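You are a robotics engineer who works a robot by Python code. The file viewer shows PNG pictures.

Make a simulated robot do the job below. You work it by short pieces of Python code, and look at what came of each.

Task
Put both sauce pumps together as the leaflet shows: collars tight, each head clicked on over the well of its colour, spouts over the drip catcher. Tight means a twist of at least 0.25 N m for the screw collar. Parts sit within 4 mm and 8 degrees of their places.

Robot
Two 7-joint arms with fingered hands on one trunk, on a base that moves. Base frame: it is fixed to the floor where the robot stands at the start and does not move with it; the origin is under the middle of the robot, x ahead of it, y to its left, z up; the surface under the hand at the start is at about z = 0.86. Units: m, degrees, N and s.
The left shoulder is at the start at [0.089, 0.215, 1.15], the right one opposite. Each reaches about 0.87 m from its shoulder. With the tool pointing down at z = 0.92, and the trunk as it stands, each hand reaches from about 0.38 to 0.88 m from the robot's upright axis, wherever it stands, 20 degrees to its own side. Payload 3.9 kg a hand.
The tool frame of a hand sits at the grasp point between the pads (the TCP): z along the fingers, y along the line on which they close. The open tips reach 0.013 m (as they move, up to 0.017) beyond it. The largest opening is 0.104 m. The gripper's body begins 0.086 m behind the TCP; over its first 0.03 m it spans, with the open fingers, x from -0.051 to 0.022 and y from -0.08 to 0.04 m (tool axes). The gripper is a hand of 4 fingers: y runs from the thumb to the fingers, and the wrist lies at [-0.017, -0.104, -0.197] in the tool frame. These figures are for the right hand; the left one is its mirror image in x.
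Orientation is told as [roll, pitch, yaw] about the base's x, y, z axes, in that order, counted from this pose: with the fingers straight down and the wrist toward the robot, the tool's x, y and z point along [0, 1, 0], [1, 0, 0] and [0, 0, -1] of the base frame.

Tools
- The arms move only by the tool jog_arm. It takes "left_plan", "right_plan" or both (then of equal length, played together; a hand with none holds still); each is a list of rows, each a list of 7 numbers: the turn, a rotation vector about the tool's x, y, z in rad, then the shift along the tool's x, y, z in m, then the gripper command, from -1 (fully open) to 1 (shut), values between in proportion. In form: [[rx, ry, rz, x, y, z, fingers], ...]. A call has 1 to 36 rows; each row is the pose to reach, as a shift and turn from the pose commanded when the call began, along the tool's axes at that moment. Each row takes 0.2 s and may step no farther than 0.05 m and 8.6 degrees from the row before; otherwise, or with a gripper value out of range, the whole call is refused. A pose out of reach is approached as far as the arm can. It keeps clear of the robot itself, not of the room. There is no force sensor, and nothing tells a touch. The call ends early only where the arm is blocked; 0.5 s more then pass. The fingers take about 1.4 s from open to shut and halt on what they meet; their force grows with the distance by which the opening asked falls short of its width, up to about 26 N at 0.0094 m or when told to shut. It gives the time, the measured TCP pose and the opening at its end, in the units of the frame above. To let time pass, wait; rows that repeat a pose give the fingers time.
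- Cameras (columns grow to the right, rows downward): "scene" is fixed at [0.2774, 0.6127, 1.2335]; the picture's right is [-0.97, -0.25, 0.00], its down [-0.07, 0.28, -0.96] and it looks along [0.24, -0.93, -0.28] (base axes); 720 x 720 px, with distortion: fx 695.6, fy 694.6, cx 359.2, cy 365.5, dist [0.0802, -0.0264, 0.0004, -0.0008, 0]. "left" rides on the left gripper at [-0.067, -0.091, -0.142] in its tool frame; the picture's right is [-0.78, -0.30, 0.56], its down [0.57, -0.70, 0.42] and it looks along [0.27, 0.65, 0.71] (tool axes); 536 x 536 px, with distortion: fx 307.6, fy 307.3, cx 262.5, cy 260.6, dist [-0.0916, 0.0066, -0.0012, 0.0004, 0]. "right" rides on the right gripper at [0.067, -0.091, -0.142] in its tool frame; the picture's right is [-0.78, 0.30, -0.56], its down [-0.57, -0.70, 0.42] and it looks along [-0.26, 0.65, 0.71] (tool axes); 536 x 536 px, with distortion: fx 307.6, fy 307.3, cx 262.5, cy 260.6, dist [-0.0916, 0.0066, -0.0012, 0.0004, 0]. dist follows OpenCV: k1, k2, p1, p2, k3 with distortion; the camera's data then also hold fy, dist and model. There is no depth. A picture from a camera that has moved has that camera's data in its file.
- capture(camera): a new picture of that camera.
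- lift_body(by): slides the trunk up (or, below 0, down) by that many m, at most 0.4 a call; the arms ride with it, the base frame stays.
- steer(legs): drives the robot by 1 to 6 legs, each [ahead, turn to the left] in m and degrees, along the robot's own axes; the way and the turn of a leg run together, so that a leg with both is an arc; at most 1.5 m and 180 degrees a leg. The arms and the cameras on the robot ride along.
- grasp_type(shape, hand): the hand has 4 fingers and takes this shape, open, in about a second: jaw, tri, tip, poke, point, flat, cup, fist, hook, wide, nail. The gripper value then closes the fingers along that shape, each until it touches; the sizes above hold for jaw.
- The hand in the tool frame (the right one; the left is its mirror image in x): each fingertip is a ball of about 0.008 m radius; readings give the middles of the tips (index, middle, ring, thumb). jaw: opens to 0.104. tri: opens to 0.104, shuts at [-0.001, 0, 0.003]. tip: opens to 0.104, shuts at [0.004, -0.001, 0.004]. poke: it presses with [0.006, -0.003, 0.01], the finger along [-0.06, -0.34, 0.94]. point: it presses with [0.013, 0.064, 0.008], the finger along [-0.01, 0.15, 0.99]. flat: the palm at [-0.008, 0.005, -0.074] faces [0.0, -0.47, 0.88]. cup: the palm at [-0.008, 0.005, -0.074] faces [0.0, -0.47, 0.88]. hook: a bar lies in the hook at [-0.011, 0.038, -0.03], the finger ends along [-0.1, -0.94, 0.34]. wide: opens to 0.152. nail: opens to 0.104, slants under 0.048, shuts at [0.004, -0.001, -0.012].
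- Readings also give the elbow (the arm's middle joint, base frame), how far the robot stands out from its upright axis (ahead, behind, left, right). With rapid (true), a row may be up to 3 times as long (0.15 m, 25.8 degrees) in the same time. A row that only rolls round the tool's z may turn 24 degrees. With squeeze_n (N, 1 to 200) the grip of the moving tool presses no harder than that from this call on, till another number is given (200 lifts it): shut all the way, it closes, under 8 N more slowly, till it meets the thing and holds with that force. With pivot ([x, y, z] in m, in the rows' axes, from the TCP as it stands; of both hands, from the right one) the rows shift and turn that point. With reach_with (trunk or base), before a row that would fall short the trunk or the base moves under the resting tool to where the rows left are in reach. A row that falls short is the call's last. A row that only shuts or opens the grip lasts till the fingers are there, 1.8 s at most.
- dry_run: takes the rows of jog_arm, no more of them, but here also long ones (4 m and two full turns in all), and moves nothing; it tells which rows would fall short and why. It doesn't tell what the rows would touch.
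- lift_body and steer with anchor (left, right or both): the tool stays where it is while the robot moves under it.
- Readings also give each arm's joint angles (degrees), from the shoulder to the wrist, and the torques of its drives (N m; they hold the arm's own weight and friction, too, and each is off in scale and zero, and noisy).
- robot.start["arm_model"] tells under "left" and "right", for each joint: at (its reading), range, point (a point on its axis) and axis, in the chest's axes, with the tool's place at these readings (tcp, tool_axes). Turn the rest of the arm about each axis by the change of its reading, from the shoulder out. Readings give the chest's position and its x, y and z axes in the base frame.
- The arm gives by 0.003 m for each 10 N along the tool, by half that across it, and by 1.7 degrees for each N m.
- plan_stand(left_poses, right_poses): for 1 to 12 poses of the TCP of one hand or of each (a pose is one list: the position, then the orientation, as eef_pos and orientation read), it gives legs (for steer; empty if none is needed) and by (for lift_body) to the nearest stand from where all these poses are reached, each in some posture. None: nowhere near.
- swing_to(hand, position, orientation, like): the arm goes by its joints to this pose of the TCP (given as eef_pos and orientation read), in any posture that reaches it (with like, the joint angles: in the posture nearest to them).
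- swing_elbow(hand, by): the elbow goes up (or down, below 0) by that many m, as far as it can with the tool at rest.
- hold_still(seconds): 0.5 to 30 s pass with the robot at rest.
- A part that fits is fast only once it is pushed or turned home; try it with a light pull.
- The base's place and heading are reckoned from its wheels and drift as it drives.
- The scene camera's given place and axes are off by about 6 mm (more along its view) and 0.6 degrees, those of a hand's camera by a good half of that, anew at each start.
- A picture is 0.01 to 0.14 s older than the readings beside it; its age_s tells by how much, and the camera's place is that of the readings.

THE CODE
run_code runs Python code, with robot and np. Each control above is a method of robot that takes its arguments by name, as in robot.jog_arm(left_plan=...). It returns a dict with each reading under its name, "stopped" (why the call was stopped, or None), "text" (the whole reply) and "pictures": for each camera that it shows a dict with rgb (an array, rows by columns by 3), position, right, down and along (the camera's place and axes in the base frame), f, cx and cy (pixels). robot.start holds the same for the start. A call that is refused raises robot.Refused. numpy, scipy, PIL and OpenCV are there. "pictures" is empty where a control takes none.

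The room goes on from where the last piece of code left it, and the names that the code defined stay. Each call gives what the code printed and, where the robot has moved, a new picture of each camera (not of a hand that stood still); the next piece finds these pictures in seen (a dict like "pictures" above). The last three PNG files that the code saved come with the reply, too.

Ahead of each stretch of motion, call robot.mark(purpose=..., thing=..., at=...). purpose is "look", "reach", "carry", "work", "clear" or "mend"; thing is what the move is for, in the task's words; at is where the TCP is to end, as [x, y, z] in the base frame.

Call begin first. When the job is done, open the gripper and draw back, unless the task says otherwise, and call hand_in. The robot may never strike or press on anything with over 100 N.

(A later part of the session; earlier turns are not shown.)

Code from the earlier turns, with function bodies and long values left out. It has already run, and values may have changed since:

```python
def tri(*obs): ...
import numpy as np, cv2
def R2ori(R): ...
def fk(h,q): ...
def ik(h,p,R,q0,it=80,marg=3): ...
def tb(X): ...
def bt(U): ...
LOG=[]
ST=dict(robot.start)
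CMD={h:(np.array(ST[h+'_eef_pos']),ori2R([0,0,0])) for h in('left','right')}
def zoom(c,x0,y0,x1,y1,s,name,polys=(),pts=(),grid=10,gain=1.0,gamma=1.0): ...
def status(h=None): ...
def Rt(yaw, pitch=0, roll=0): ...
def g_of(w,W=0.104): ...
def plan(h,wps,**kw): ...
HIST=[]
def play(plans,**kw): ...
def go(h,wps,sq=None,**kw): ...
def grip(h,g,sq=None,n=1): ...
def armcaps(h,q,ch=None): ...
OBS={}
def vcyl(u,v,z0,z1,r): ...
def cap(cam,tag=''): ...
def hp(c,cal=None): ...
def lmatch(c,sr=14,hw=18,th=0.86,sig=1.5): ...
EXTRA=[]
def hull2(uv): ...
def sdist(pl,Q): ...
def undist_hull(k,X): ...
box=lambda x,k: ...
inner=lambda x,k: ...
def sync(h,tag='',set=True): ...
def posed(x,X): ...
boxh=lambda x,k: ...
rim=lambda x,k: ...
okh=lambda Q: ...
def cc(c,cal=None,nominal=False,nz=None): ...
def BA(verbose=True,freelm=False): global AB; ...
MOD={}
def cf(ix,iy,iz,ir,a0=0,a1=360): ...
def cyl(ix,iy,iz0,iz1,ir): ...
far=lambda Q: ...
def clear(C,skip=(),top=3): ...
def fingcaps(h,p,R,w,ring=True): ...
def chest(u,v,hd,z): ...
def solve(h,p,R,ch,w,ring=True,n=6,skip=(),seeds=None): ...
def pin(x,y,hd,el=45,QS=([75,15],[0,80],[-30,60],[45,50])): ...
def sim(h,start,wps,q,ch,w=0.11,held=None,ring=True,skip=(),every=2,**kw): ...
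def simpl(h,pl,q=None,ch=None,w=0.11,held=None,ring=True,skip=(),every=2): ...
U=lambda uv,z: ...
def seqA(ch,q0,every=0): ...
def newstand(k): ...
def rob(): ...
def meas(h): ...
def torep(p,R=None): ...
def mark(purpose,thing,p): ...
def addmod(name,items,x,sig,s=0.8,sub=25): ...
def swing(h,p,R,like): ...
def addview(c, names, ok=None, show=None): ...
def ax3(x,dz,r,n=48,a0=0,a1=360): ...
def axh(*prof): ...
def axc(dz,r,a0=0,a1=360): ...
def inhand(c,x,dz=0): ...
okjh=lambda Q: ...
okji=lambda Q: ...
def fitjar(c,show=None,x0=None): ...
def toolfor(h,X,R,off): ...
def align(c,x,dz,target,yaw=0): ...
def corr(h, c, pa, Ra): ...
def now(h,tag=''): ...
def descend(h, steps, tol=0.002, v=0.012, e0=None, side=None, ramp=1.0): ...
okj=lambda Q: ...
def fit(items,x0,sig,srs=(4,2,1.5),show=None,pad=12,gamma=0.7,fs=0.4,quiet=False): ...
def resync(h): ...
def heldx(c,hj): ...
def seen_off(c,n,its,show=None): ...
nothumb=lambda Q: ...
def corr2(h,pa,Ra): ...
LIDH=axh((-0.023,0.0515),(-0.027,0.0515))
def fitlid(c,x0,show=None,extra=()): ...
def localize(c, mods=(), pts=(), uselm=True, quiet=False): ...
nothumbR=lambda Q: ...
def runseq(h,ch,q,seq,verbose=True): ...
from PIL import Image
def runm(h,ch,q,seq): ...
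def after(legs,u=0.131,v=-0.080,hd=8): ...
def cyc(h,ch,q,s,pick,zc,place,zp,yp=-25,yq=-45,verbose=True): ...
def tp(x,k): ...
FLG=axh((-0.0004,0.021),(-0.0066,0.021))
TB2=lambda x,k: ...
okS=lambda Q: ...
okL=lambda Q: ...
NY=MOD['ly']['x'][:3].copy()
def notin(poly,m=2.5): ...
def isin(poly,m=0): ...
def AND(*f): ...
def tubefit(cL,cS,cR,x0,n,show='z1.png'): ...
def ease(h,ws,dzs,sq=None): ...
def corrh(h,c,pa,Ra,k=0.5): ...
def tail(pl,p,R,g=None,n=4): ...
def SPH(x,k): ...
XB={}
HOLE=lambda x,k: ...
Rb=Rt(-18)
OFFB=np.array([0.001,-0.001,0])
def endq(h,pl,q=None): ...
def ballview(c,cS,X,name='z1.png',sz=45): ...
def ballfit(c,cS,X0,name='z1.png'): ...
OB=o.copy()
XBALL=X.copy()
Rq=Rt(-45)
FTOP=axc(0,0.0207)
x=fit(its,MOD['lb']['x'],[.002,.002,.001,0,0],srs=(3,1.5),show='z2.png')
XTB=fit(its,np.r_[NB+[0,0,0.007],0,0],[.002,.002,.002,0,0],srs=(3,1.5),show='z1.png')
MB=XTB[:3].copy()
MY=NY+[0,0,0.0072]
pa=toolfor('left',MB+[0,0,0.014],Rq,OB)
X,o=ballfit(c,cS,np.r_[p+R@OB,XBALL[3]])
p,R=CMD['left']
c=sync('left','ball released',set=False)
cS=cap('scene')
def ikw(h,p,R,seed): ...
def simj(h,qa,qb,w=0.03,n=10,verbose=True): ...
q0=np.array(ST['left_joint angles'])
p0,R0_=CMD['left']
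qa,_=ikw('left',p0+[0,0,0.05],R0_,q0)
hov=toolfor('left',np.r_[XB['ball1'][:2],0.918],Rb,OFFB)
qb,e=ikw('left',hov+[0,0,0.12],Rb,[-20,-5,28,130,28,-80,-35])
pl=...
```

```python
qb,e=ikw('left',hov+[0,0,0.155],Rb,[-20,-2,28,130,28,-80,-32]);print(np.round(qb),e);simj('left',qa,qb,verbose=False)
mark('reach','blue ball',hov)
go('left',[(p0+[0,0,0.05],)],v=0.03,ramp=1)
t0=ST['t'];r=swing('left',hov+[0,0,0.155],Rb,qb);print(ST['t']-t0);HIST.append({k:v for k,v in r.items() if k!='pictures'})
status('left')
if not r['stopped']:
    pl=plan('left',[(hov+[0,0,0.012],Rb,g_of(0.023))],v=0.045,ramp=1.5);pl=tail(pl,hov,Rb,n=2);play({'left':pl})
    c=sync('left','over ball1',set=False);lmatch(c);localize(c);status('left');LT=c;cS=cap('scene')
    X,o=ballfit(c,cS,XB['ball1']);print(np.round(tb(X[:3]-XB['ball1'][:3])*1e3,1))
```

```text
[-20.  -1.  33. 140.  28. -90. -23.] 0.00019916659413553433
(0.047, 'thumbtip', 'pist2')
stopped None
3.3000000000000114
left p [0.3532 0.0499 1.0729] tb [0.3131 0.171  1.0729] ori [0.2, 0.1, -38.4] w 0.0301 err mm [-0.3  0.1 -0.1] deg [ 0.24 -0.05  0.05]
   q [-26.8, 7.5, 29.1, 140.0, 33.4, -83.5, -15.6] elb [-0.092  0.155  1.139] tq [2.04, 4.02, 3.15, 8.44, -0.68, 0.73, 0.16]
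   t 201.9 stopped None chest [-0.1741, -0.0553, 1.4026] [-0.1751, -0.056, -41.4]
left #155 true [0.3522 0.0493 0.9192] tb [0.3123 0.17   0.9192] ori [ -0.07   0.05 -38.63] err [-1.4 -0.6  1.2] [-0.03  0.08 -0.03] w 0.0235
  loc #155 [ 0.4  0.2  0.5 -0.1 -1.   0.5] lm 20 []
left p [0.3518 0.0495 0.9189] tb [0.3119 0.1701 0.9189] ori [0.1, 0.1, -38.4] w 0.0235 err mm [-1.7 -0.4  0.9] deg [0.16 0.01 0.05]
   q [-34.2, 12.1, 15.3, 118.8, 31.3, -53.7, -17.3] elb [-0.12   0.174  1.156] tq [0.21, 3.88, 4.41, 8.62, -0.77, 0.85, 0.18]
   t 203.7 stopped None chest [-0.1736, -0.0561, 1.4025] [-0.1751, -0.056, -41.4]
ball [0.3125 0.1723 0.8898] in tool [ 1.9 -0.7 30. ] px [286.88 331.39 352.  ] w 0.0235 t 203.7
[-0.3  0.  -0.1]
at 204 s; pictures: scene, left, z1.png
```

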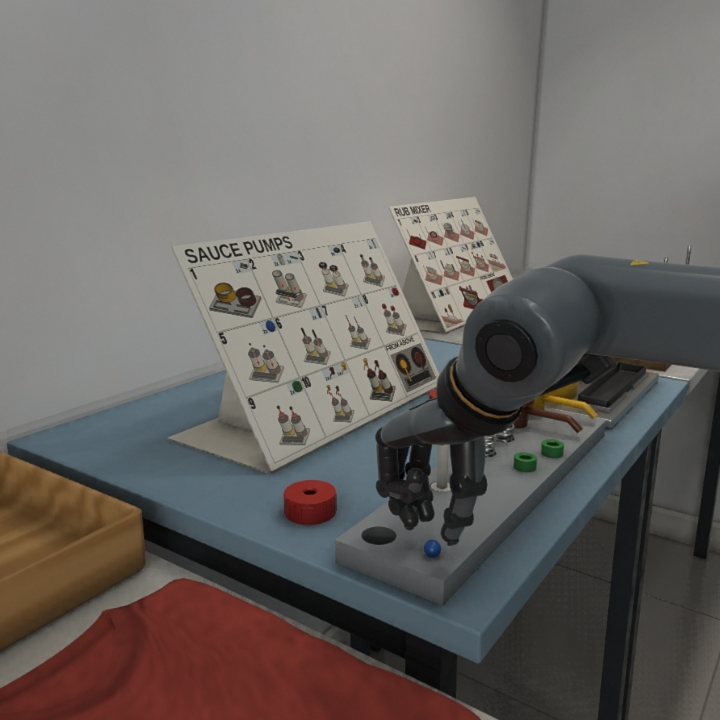

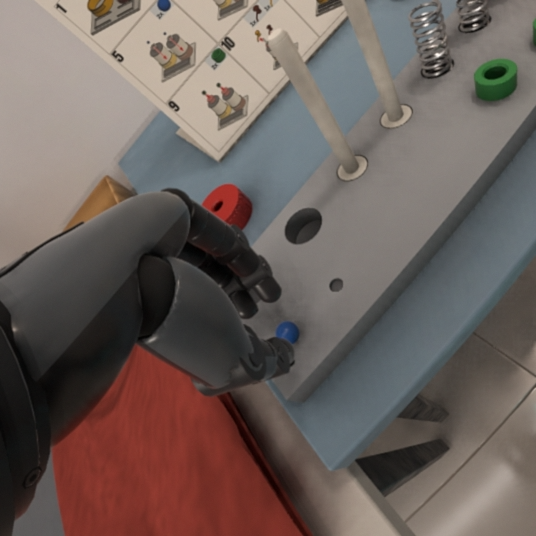

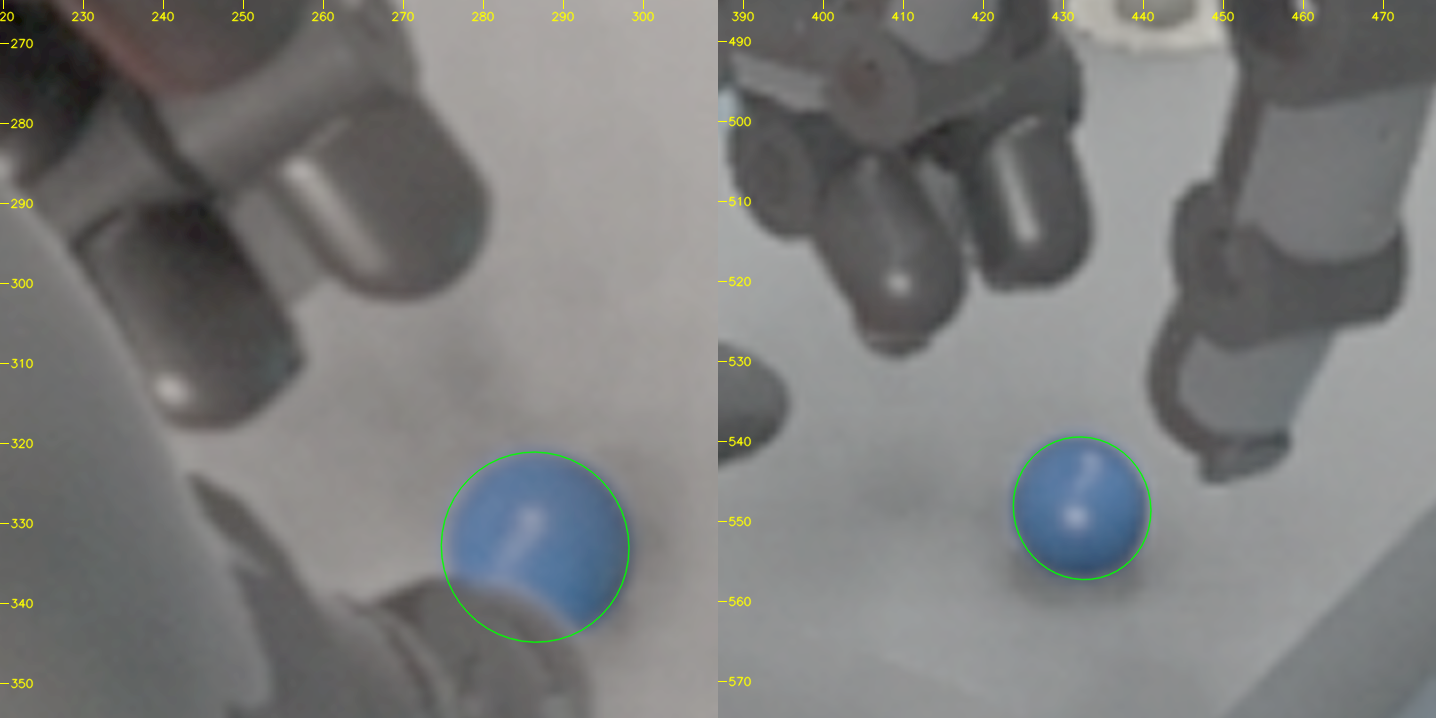

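```python
pa=toolfor('left',np.r_[XB['ball1'][:2],0.8973],Rb,[0.001,0.0003,0]);pc,Rc=corrh('left',LT,pa,Rb,0.4);print(pc[2])
pl=plan('left',[(pc+[0,0,0.005],Rc)],v=0.009,ramp=1);pl=tail(pl,pc,Rc,n=3);play({'left':pl})
c=cap('left');lmatch(c);localize(c,quiet=True);cS=cap('scene');X,o=ballfit(c,cS,XB['ball1']);print(ST['left_joint torques'])
if o[2]<0.0093 and np.abs(o[:2]).max()<0.003:
    grip('left',1,sq=4);print(ST['left_width'],np.round(ST['left_fingertips'],4),ST['t'])
    mark('carry','blue ball',MY+[0,0,0.018])
    go('left',[(CMD['left'][0]+[0,0,0.010],)],v=0.002,ramp=1)
    c=cap('left');lmatch(c);localize(c,quiet=True);cS=cap('scene');p,R=hp(c);X,o=ballfit(c,cS,np.r_[p+R@OB,X[3]],'z2.png');print(np.round(ST['left_fingertips'],4))
```

```text
0.8965892168385964
ball [0.3133 0.172  0.8897] in tool [ 0.9 -0.   8.7] px [269.12 322.15 466.68] w 0.0235 t 205.2
[0.25, 3.68, 3.94, 8.36, -0.6, 0.67, 0.14]
0.0089 [[-0.0081  0.0118  0.0043]
 [ 0.011   0.012   0.0046]
 [ 0.0297 -0.0071 -0.0535]
 [-0.0003 -0.0149  0.003 ]] 205.9
ball [0.3103 0.1749 0.8991] in tool [ 2.  -1.9  9.2] px [268.92 321.57 256.32] w 0.0059 t 207.6
[[-0.0074  0.0099  0.0051]
 [ 0.0119  0.0099  0.0033]
 [ 0.0301 -0.0052 -0.0592]
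 [-0.0002 -0.0144  0.0038]]
at 208 s; pictures: scene, left, z1.png, z2.png
```

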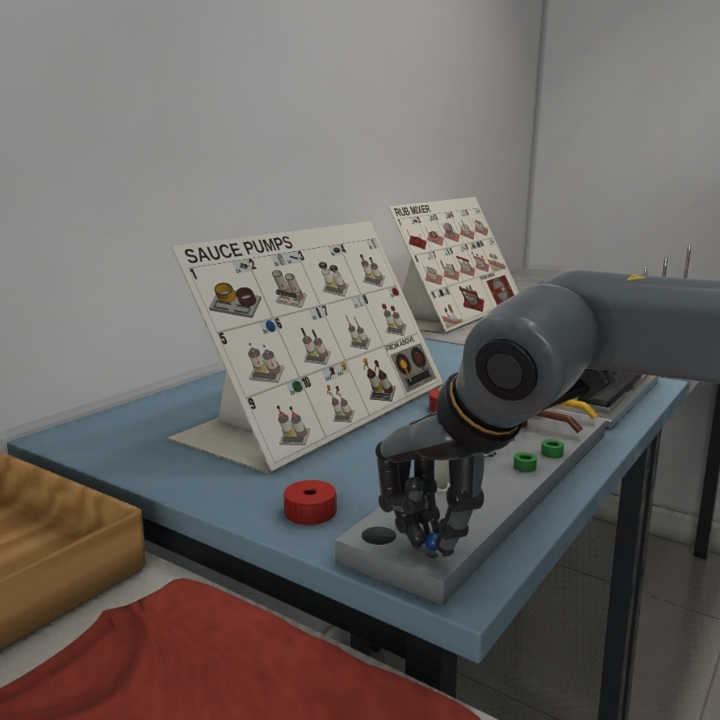

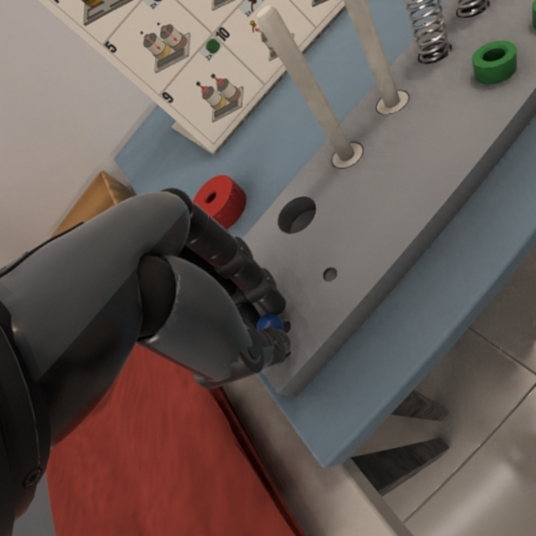

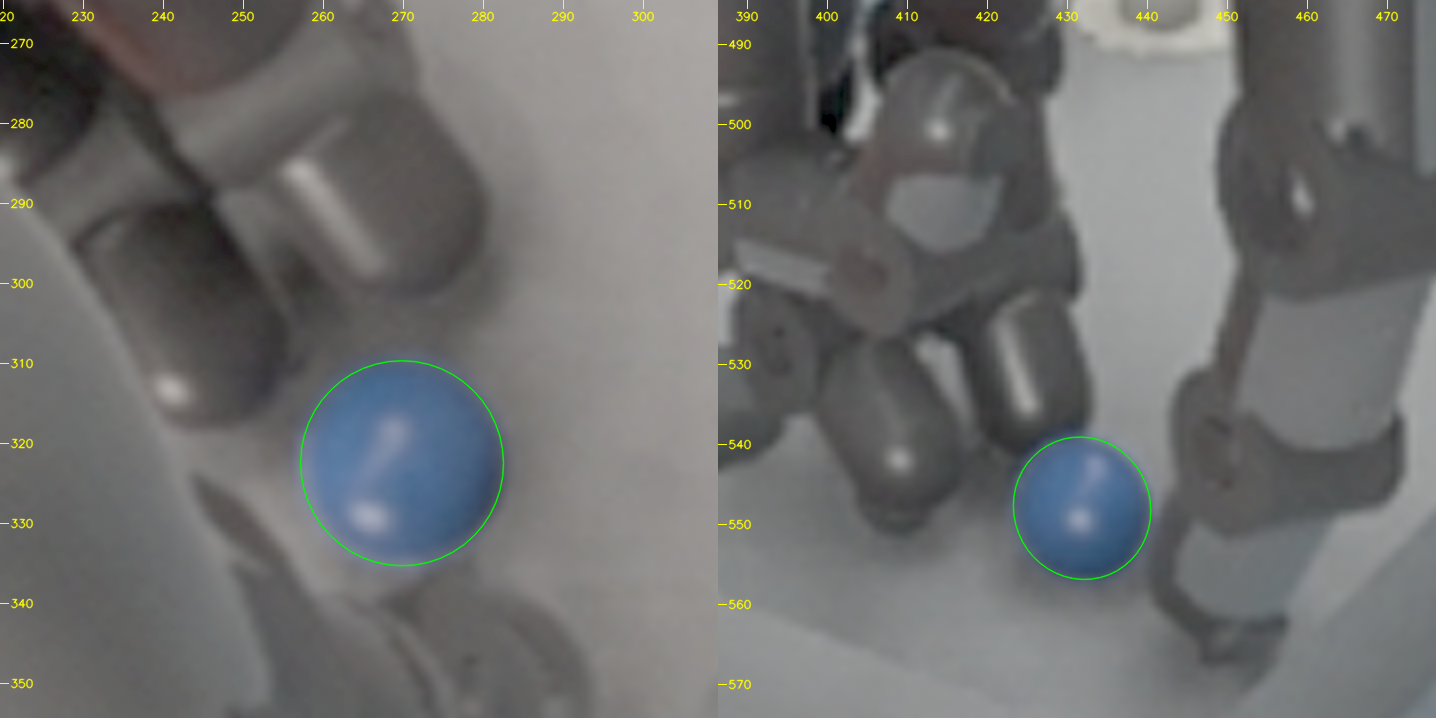

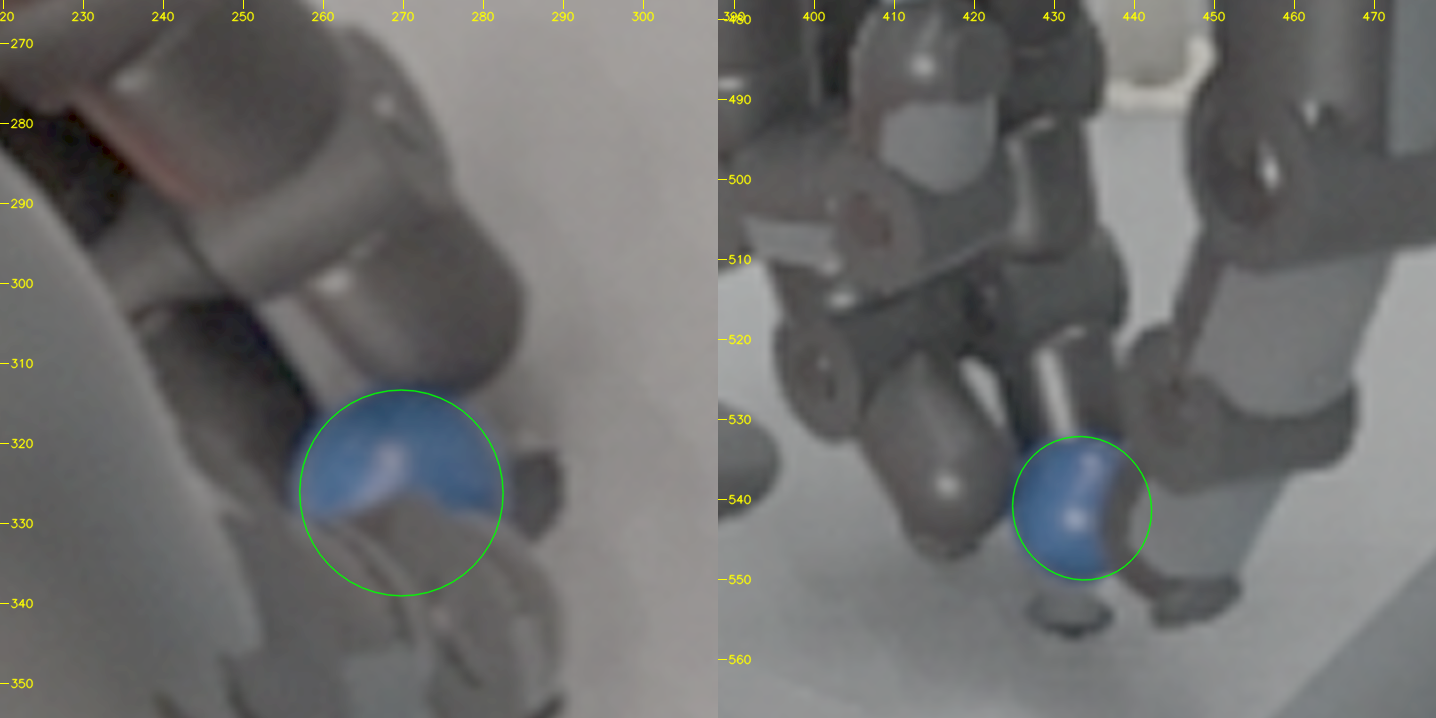

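```python
go('left',[(CMD['left'][0]+[0,0,0.004],)],v=0.0006,ramp=1)
c=cap('left');lmatch(c);localize(c,quiet=True);cS=cap('scene');p,R=hp(c);X,o=ballfit(c,cS,np.r_[p+R@o,X[3]],'z2.png');print(np.round(ST['left_fingertips'],4))
```

```text
ball [0.3106 0.1745 0.9031] in tool [ 1.7 -2.5  8.2] px [268.93 321.56 261.52] w 0.0059 t 209.3
[[-0.0074  0.0099  0.0051]
 [ 0.0119  0.0099  0.0033]
 [ 0.0301 -0.0052 -0.0592]
 [-0.0002 -0.0144  0.0038]]
at 209 s; pictures: scene, left, z2.png
```

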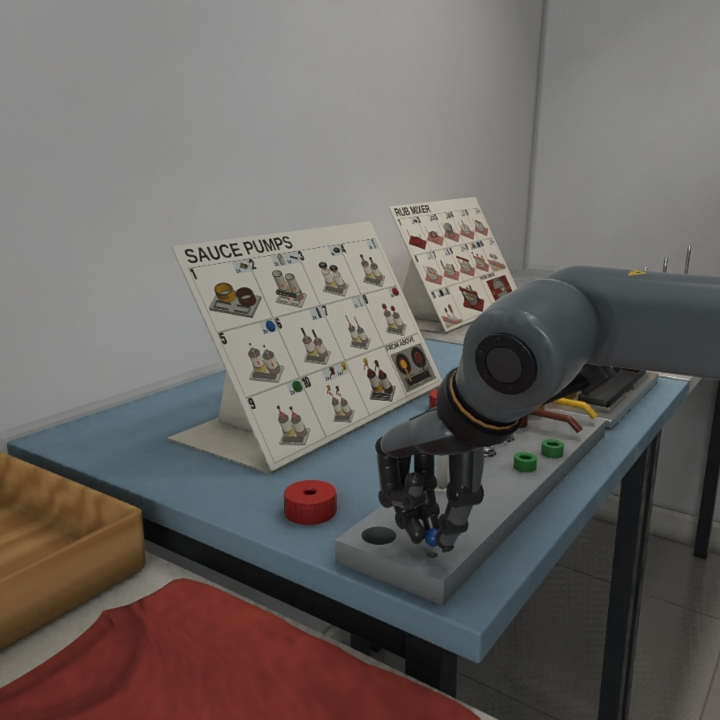

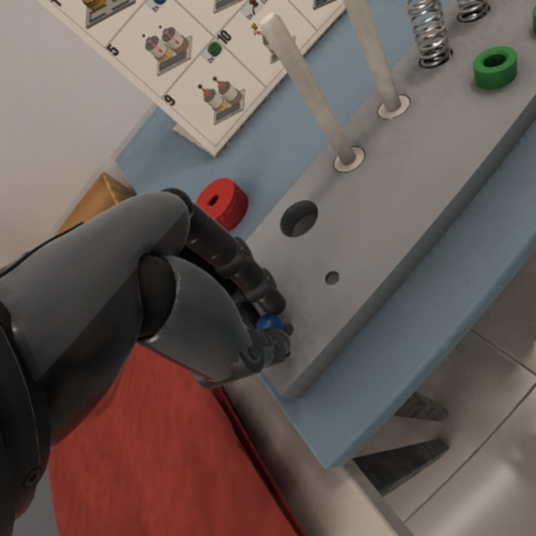

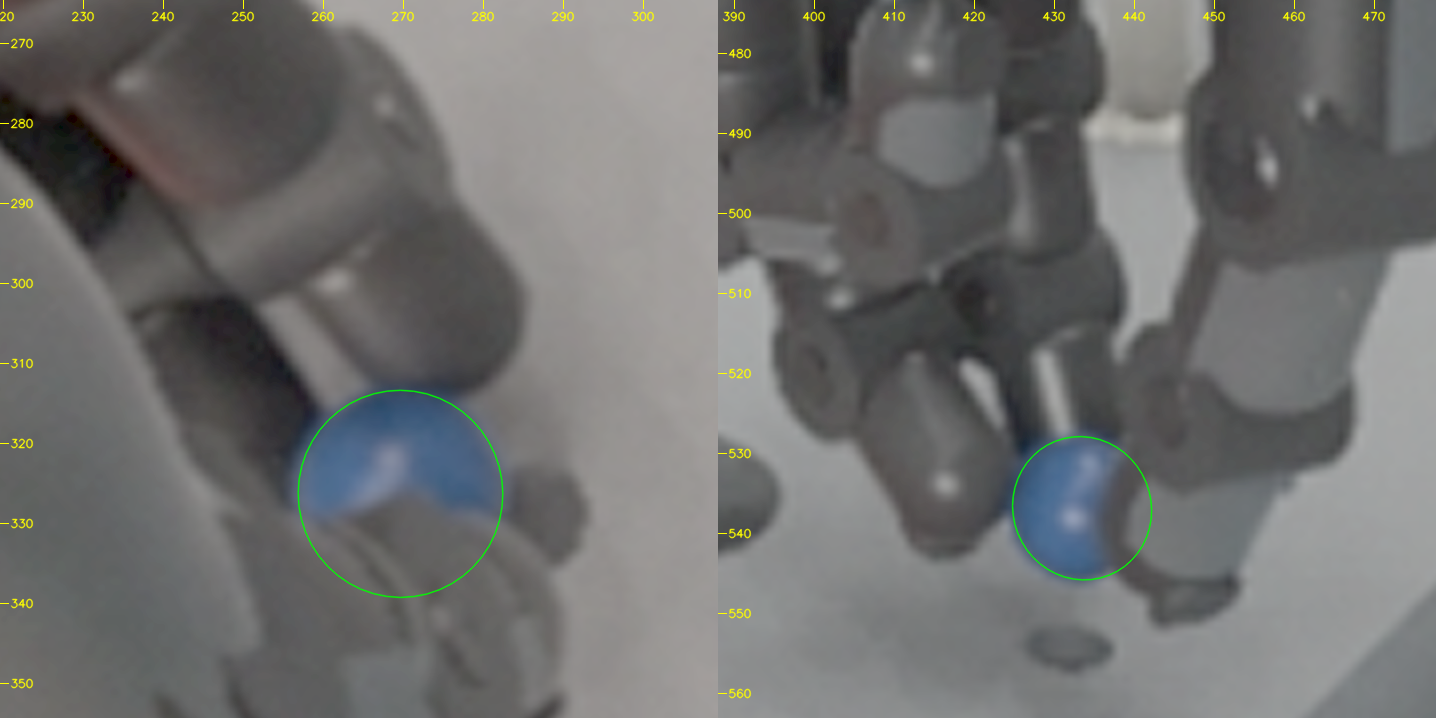

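```python
OB=np.array([0.0015,-0.0015,0.0083])
c150=LOG[150]
its=[(c150,FTOP,dict(pol=1)),(LOG[151],FLG,dict(ok=lambda Q:(Q[:,1]>291)&(Q[:,0]>538)&(Q[:,0]<560),pol=-1))]
x=fit(its,np.r_[MY,0,0],[.001,.001,.0005,0,0],srs=(3,1.5));print('tube Y',np.round(tb(x[:3]-NY)*1e3,1))
Rq=Rt(-40);pa=toolfor('left',MY+[0,0,0.013],Rq,OB);p0,R0_=CMD['left']
pl=plan('left',[(p0+bt([0.005,0,0.10]),),(bt([0.35,0.08,1.06]),Rt(-24)),(pa+bt([-0.005,0.04,0.024]),Rq),(pa+[0,0,0.01],Rq)],v=0.042,blend=0.05,ramp=2.5)
pl=tail(pl,pa,Rq,n=3)
q,s=simpl('left',pl,w=0.012,ring=False,every=0)
mark('carry','blue ball',pa)
play({'left':pl})
c=sync('left','ball over tube Y',set=False);cS=cap('scene');status('left');lmatch(c)
localize(c,[('ly',LIDH,dict(pol=1,ok=lambda Q:(Q[:,0]>300)&(Q[:,1]<400))),('lb',LIDH,dict(pol=1,ok=lambda Q:(Q[:,0]>370)|(Q[:,1]>190)))])
p,R=hp(c);X,o=ballfit(c,cS,np.r_[p+R@OB,XBALL[3]]);print('ball - mouth',np.round(tb(X[:3]-MY)*1e3,1),np.round(tb(p+R@OB-MY)*1e3,1))
```

```text
fit [ 0.2575 -0.4728  1.0382  0.      0.    ] sd [0.1 0.  0.1] [(150, 40, 0.12, -0.05), (151, 15, 0.03, -0.01)]
tube Y [0.3 0.4 7.2]
worst (0.009, 'fing', 'tubeY', 20) emax 0.0002 q [ 27.   0. -32.  89.   2. -75.  22.]
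left #163 true [ 0.2574 -0.4746  1.061 ] tb [ 0.4079 -0.3537  1.061 ] ori [ -0.21  -0.07 -60.78] err [0.9 0.6 1.6] [-0.16  0.15 -0.18] w 0.006
left p [ 0.2559 -0.4748  1.0594] tb [ 0.4066 -0.3545  1.0594] ori [-0.2, 0.0, -60.6] w 0.006 err mm [-0.6  0.3 -0.1] deg [-0.07  0.17 -0.15]
   q [33.3, 13.6, -42.8, 91.8, 12.8, -73.2, 35.0] elb [0.187 0.032 1.173] tq [15.06, -0.46, 6.69, 7.92, -1.34, 0.78, 0.23]
   t 213.8 stopped None chest [-0.174, -0.0563, 1.4022] [-0.1751, -0.056, -41.4]
  loc #163 [-1.4 -1.1 -0.3  2.5 -0.4 -1.4] lm 22 [('ly', 121, 0.12), ('lb', 183, 0.12)]
ball [ 0.406  -0.352   1.0532] in tool [ 1.6 -2.8  7.6] px [269.94 320.39 251.52] w 0.006 t 213.8
ball - mouth [-1.1  0.4 15. ] [-0.2 -0.5 14.3]
at 214 s; pictures: scene, left, z1.png
```

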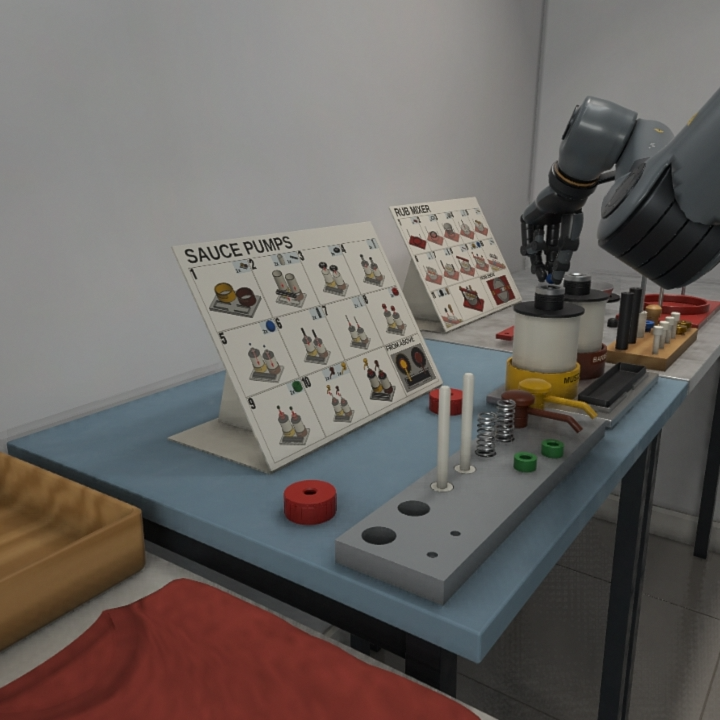

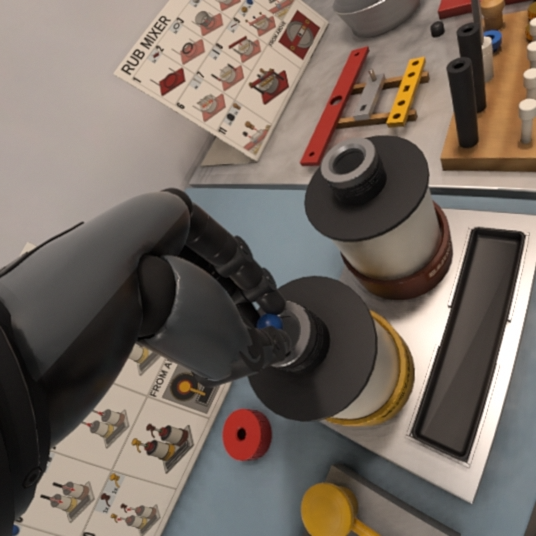

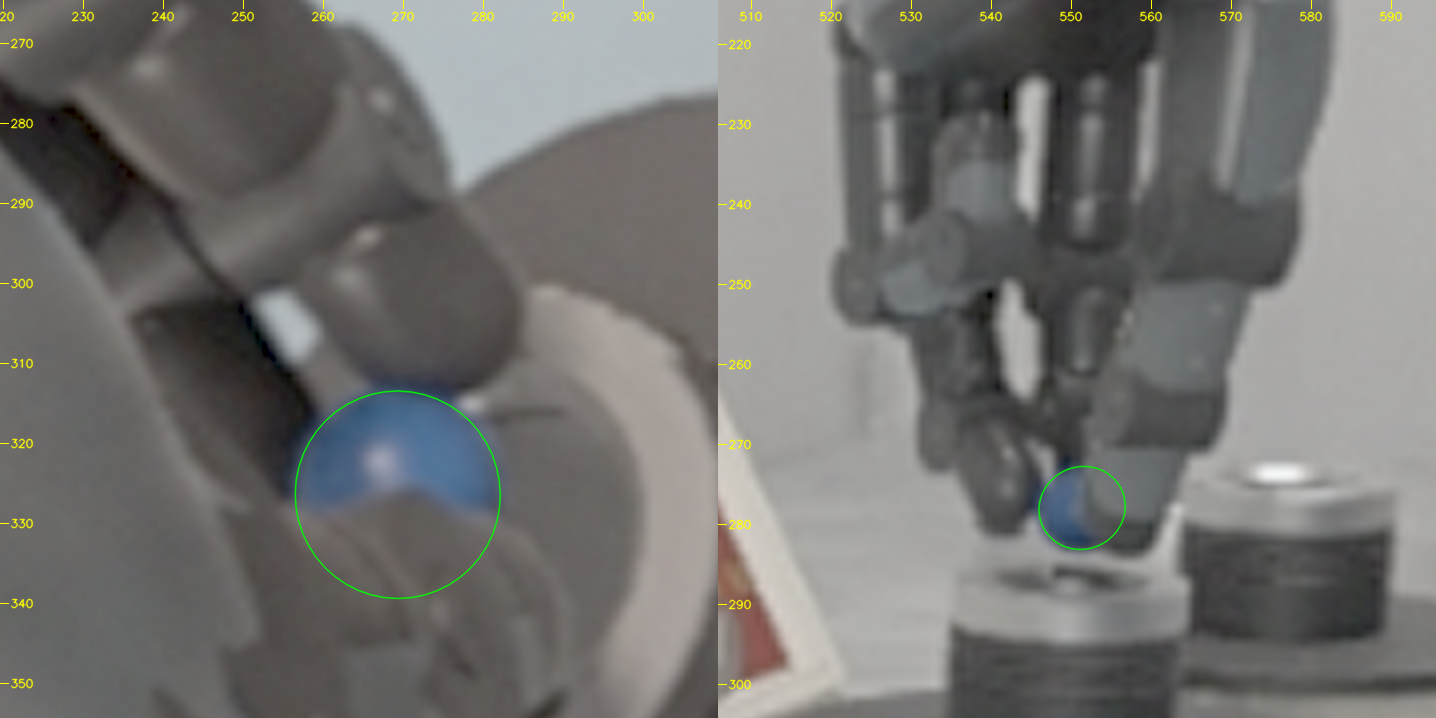

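```python
p,R=CMD['left']
play({'left':[(p+[0,0,-0.002],R,1),(p+[0,0,-0.0035],R,1),(p+[0,0,-0.0035],R,g_of(0.007)),(p+[0,0,-0.0035],R,g_of(0.011)),(p+[0,0,-0.0035],R,g_of(0.016)),(p+[0,0,-0.0035],R,g_of(0.024)),(p+[0,0,-0.0035],R,g_of(0.034))]})
c=sync('left','ball released',set=False);cS=cap('scene')
XS1=np.r_[bt([0.370,-0.060,0.935]),0,0];XS2=np.r_[bt([0.370,-0.115,0.935]),0,0]
SP=axh((0,0.0105),(-0.052,0.0105));ST0=axc(0,0.0105)
t=[]
for i,box in [(100,(460,385,540,465)),(103,(420,140,530,250)),(137,(360,0,480,120)),(98,(290,360,370,440))]:
    k=cc(LOG[i]);t.append(cv2.resize(zoom(LOG[i],*box,640/(box[2]-box[0]),None,polys=[SP(XS1,k),ST0(XS1,k),SP(XS2,k),ST0(XS2,k)],gamma=0.8),(640,640)))
Image.fromarray(np.vstack([np.hstack(t[:2]),np.hstack(t[2:])])).save('z1.png')
```

```text
left #165 true [ 0.256  -0.4755  1.0579] tb [ 0.4069 -0.355   1.0579] ori [ -0.3   -0.07 -60.84] err [-0.5 -0.3  1.9] [-0.21  0.23 -0.24] w 0.0314
at 217 s; pictures: scene, left, z1.png
```

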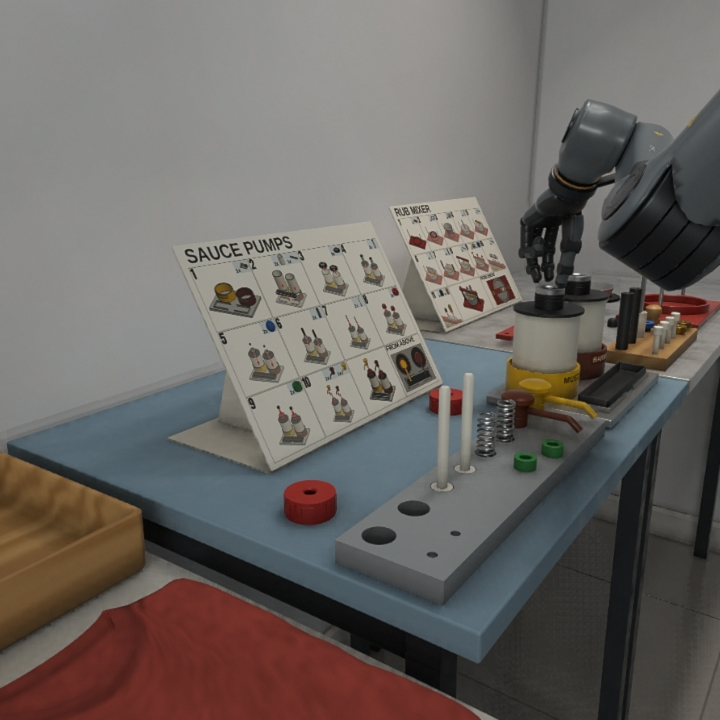

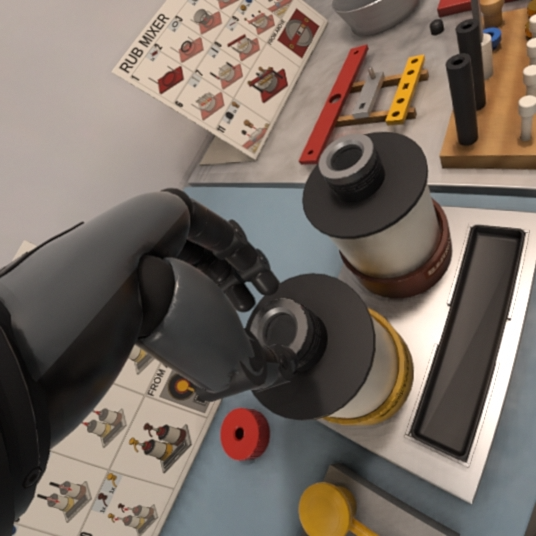

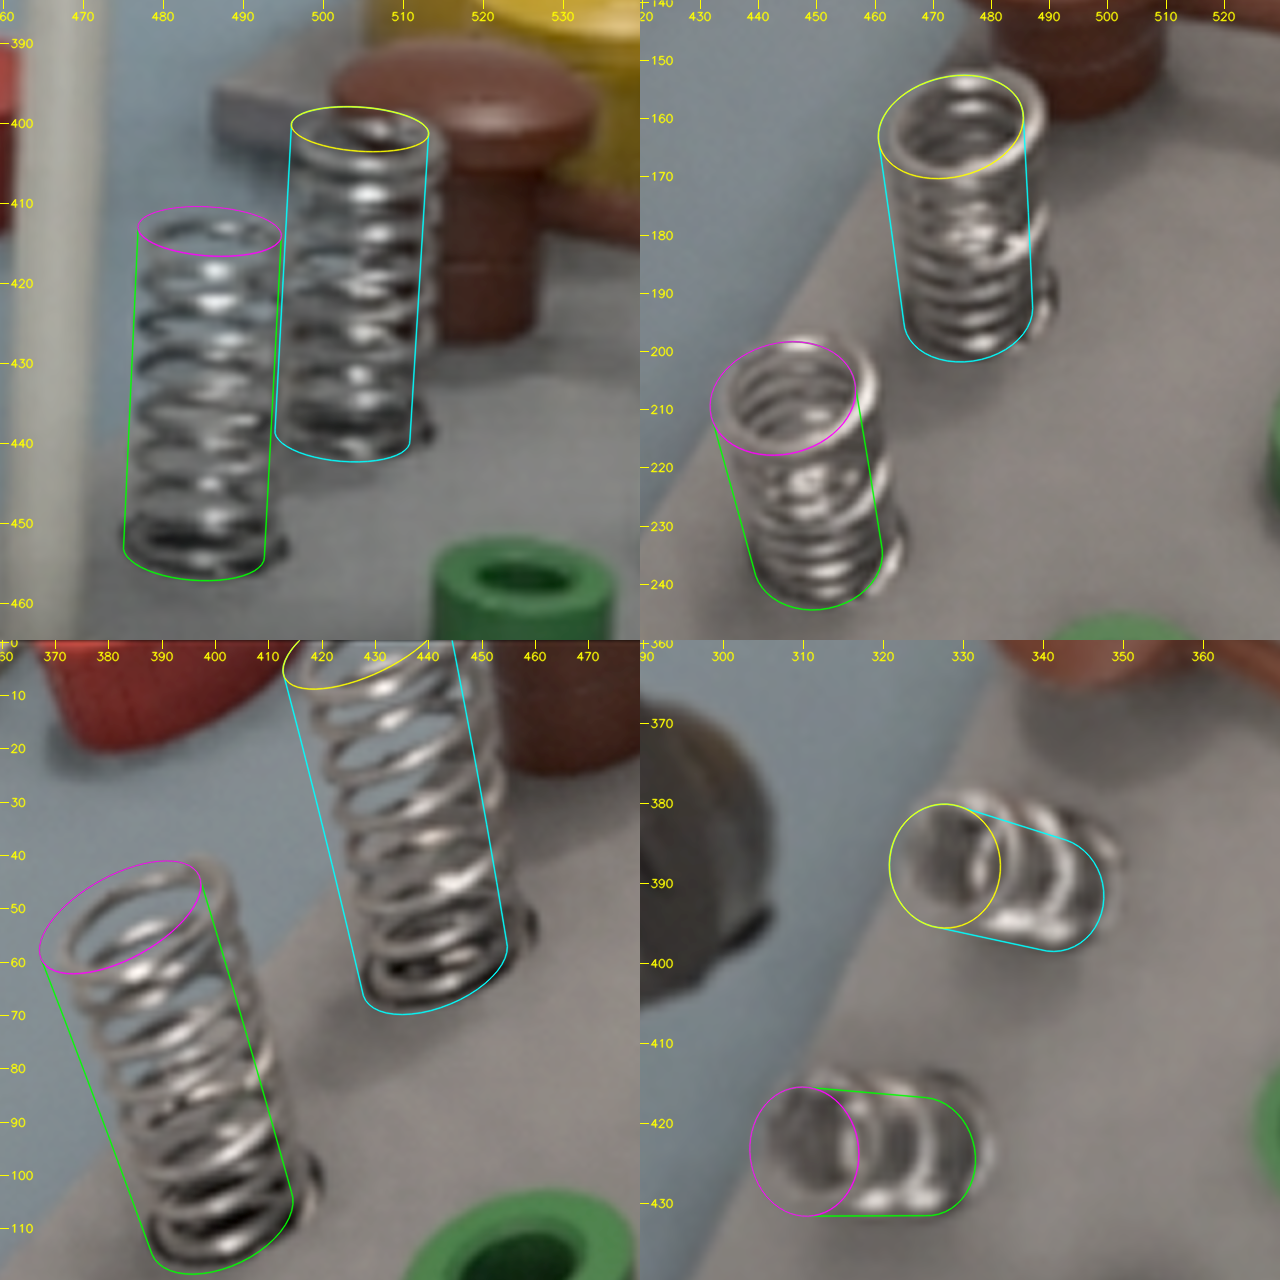

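```python
K=lambda i:cc(LOG[i])
s1,e=tri((K(100),(485.5,414.3)),(K(103),(447,207.5)),(K(137),(387,52.5)),(K(98),(312.5,422)));print(tb(s1),e)
s2,e=tri((K(100),(506,401.8)),(K(103),(476,161)),(K(98),(329.8,386.5)));print(tb(s2),e)
h1,e=tri((K(100),(485.3,452.8)),(K(103),(452,234)),(K(137),(403.5,104)));print(tb(h1),e)
SP=axh((-0.001,0.011),(-0.049,0.011));ST0=axc(-0.001,0.011)
XS1=np.r_[s1+[0,0,0.001],0,0];XS2=np.r_[s2+[0,0,0.001],0,0]
t=[]
for i,box in [(100,(460,385,540,465)),(103,(420,140,530,250)),(137,(360,0,480,120)),(105,(410,105,530,225))]:
    k=cc(LOG[i]);t.append(cv2.resize(zoom(LOG[i],*box,640/(box[2]-box[0]),None,polys=[SP(XS1,k),ST0(XS1,k),SP(XS2,k),ST0(XS2,k)],gamma=0.8),(640,640)))
Image.fromarray(np.vstack([np.hstack(t[:2]),np.hstack(t[2:])])).save('z1.png')
OBS.pop('springs');OBS['spr1']=vcyl(*tb(s1)[:2],0.885,0.934,0.011);OBS['spr2']=vcyl(*tb(s2)[:2],0.885,0.934,0.011)
q0=np.array(ST['left_joint angles'])
for X in (s1,s2):
  for yaw in (-10,-25,-40,-55):
    p=np.r_[X[:2],0.934];q,e=ikw('left',p,Rt(yaw),[-10,5,-5,110,15,-65,-20]);C=armcaps('left',q)+fingcaps('left',p,Rt(yaw),0.032,False)
    T=lambda x,y,z:p+Rt(yaw)@np.array([x,y,z]);C+=[('ring',T(0.035,0.03,-0.08),T(0.033,0.035,-0.04),0.011),('ring',T(0.033,0.035,-0.04),T(0.03,-0.007,-0.054),0.01)]
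    print(np.round(tb(X),3),yaw,clear(C,skip=('spr1',) if X is s1 else ('spr2',)))
```

```text
[ 0.3695 -0.0628  0.932 ] [[1.4, 0.8], [-0.7, -0.2], [-1.0, -0.2], [-0.4, -0.2]]
[ 0.3687 -0.1178  0.9327] [[0.2, 0.1], [-0.3, -0.2], [-0.0, 0.1]]
[ 0.3689 -0.0624  0.8841] [[0.1, -0.5], [0.0, -0.6], [-0.1, 1.7]]
[ 0.37  -0.063  0.932] -10 [(0.004, 'palm', 'pist2'), (0.005, 'ring', 'pist2'), (0.023, 'ring', 'pist2')]
[ 0.37  -0.063  0.932] -25 [(0.005, 'palm', 'pist2'), (0.006, 'ring', 'pist2'), (0.017, 'fing', 'spr2')]
[ 0.37  -0.063  0.932] -40 [(0.005, 'palm', 'pist2'), (0.01, 'ring', 'pist2'), (0.011, 'fing', 'spr2')]
[ 0.37  -0.063  0.932] -55 [(0.004, 'palm', 'pist2'), (0.006, 'fing', 'spr2'), (0.01, 'thumb', 'pist2')]
[ 0.369 -0.118  0.933] -10 [(0.012, 'fing', 'heads'), (0.033, 'thumbtip', 'heads'), (0.034, 'fing', 'heads')]
[ 0.369 -0.118  0.933] -25 [(0.004, 'fing', 'heads'), (0.027, 'fing', 'heads'), (0.028, 'thumbtip', 'spr1')]
[ 0.369 -0.118  0.933] -40 [(-0.002, 'fing', 'heads'), (0.019, 'fing', 'heads'), (0.022, 'thumbtip', 'spr1')]
[ 0.369 -0.118  0.933] -55 [(-0.008, 'fing', 'heads'), (0.011, 'fing', 'heads'), (0.015, 'thumbtip', 'spr1')]
at 217 s; pictures: z1.png
```

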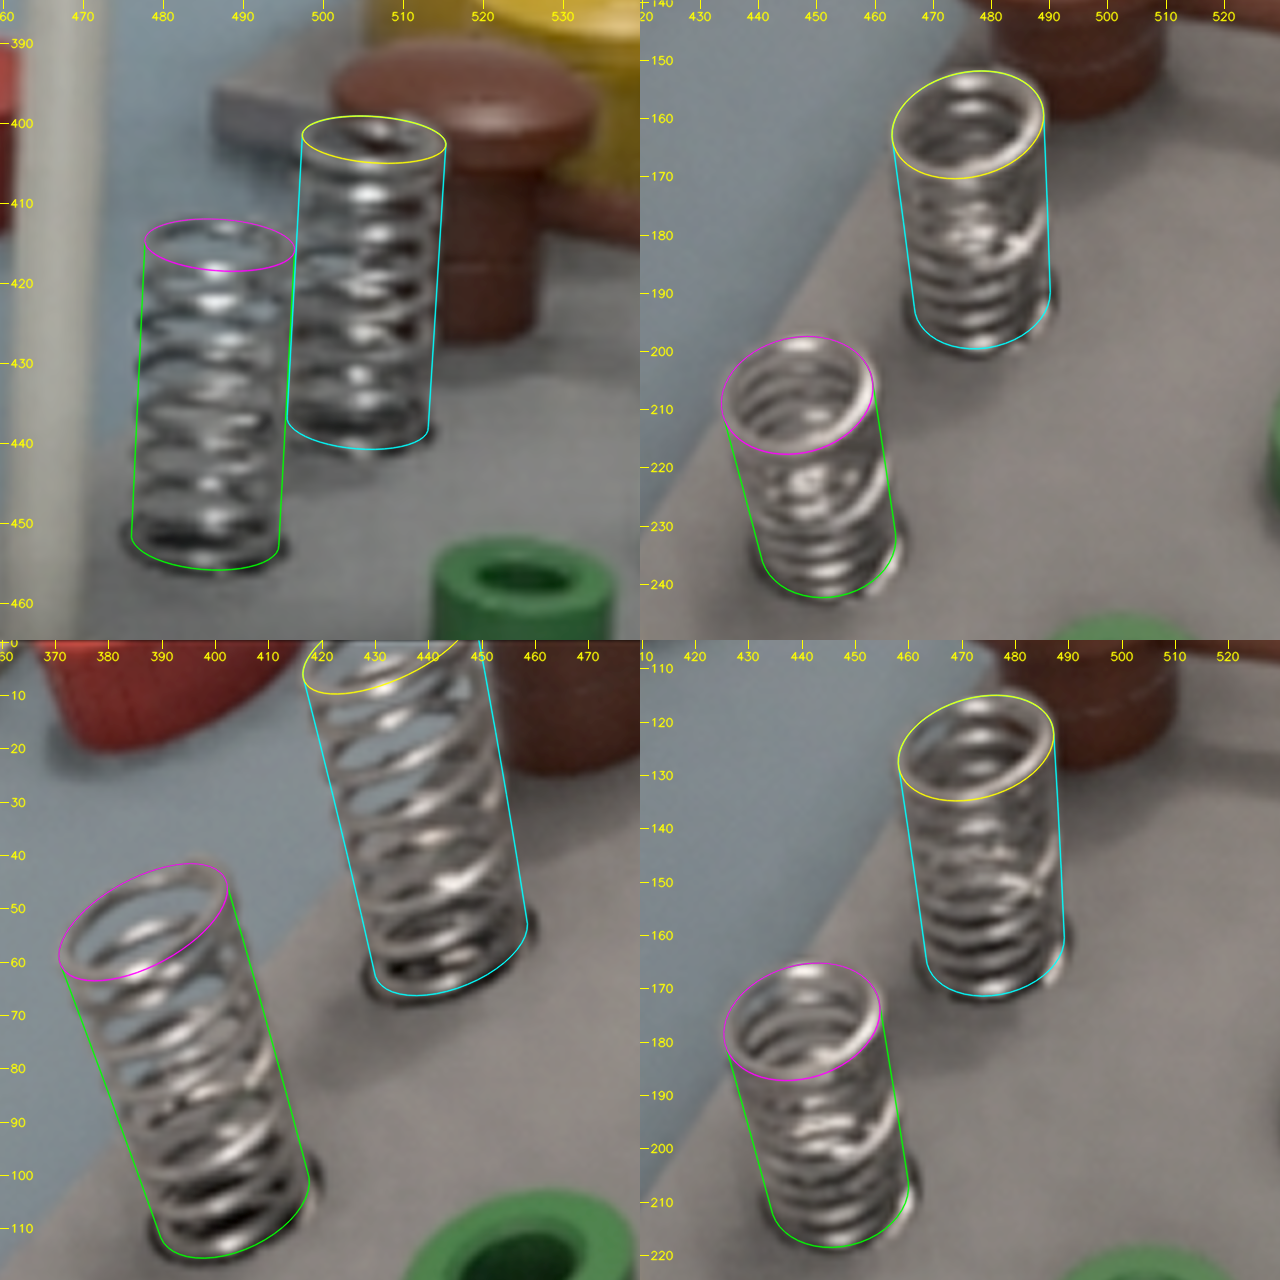

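```python
XS1[0:2]=bt([0.3697,-0.0628,0])[:2];XS1[2]=XS2[2]=0.933
Rs=Rt(-12);OFFS=np.array([0.001,-0.0015,0])
hov=toolfor('left',np.r_[XS2[:2],0.958],Rs,OFFS);p0,R0_=CMD['left']
pl=plan('left',[(p0+bt([0,0.01,0.025]),),(bt([0.385,-0.22,1.06]),Rt(-25)),(hov+[0,0,0.05],Rs),(hov+[0,0,0.01],Rs)],v=0.042,blend=0.04,ramp=2)
pl=tail(pl,hov,Rs,n=2)
q,s=simpl('left',pl,w=0.032,ring=False,every=2)
mark('reach','spring',hov)
play({'left':pl})
c=sync('left','over spring2',set=False);lmatch(c);localize(c);status('left');LT=c;cS=cap('scene')
k=cc(c);a=zoom(c,230,270,350,390,6,None,polys=[SP(XS2,k),ST0(XS2,k),SP(XS1,k)],gamma=0.7,grid=20)
k=cc(cS);b=zoom(cS,450,340,570,460,6,None,polys=[SP(XS2,k),ST0(XS2,k)],gamma=0.7,grid=20)
Image.fromarray(np.hstack([a,b])).save('z1.png');p,R=hp(c);print(np.round(R.T@(XS2[:3]-p)*1e3,1))
```

```text
[ 0.407 -0.351  1.065] [ 33.  14. -43.  93.  13. -74.  35.] 0.0001 [0.18 0.03 1.18] [(0.014, 'thumbtip', 'tubeY'), (0.015, 'fing', 'tubeY')]
   [ 0.398 -0.296  1.073] [ 26.  19. -40. 104.   9. -80.  38.] 0.0 [0.16 0.07 1.16] [(0.024, 'fing', 'tubeY'), (0.029, 'fing', 'lidY')]
   [ 0.386 -0.221  1.057] [ 15.  24. -37. 114.   4. -81.  43.] 0.0 [0.12 0.12 1.15] [(0.064, 'fing', 'lidY'), (0.069, 'fing', 'jarY')]
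   [ 0.375 -0.152  1.025] [  3.  29. -34. 119.  -2. -78.  48.] 0.0 [0.08 0.16 1.14] [(0.072, 'fing', 'heads'), (0.072, 'thumbtip', 'heads')]
   [ 0.37  -0.119  0.978] [ -3.  30. -34. 116.  -6. -71.  52.] 0.0 [0.05 0.18 1.14] [(0.03, 'fing', 'heads'), (0.031, 'thumbtip', 'spr2')]
   [ 0.37  -0.119  0.961] [ -4.  29. -35. 113.  -7. -68.  53.] 0.0001 [0.05 0.18 1.14] [(0.016, 'fing', 'heads'), (0.016, 'thumbtip', 'spr2')]
   [ 0.37  -0.119  0.958] [ -4.  29. -35. 113.  -7. -68.  53.] 0.0 [0.04 0.18 1.14] [(0.013, 'thumbtip', 'spr2'), (0.014, 'fing', 'heads')]
worst (0.013, 'thumbtip', 'spr2', 11) emax 0.0001 q [ -4.  29. -35. 113.  -7. -68.  53.]
left #167 true [ 0.3046 -0.2423  0.9574] tb [ 0.3703 -0.1196  0.9574] ori [ -0.22  -0.09 -32.88] err [ 0.1 -0.7 -0.6] [-0.23  0.05 -0.28] w 0.0315
  loc #167 [ 0.1  0.9  0.2  0.2 -0.7  1.1] lm 46 []
left p [ 0.3038 -0.2423  0.9564] tb [ 0.3696 -0.12    0.9564] ori [-0.3, -0.1, -32.5] w 0.0315 err mm [-0.7 -0.7 -1.6] deg [-0.28  0.07 -0.05]
   q [-4.0, 28.5, -34.0, 112.4, -7.5, -67.4, 52.5] elb [0.044 0.188 1.138] tq [8.3, 1.65, 4.71, 8.19, -1.57, 0.59, 0.17]
   t 219.3 stopped None chest [-0.1736, -0.056, 1.4022] [-0.1751, -0.056, -41.4]
[ 0.8 -1.6 24.7]
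at 219 s; pictures: scene, left, z1.png
```

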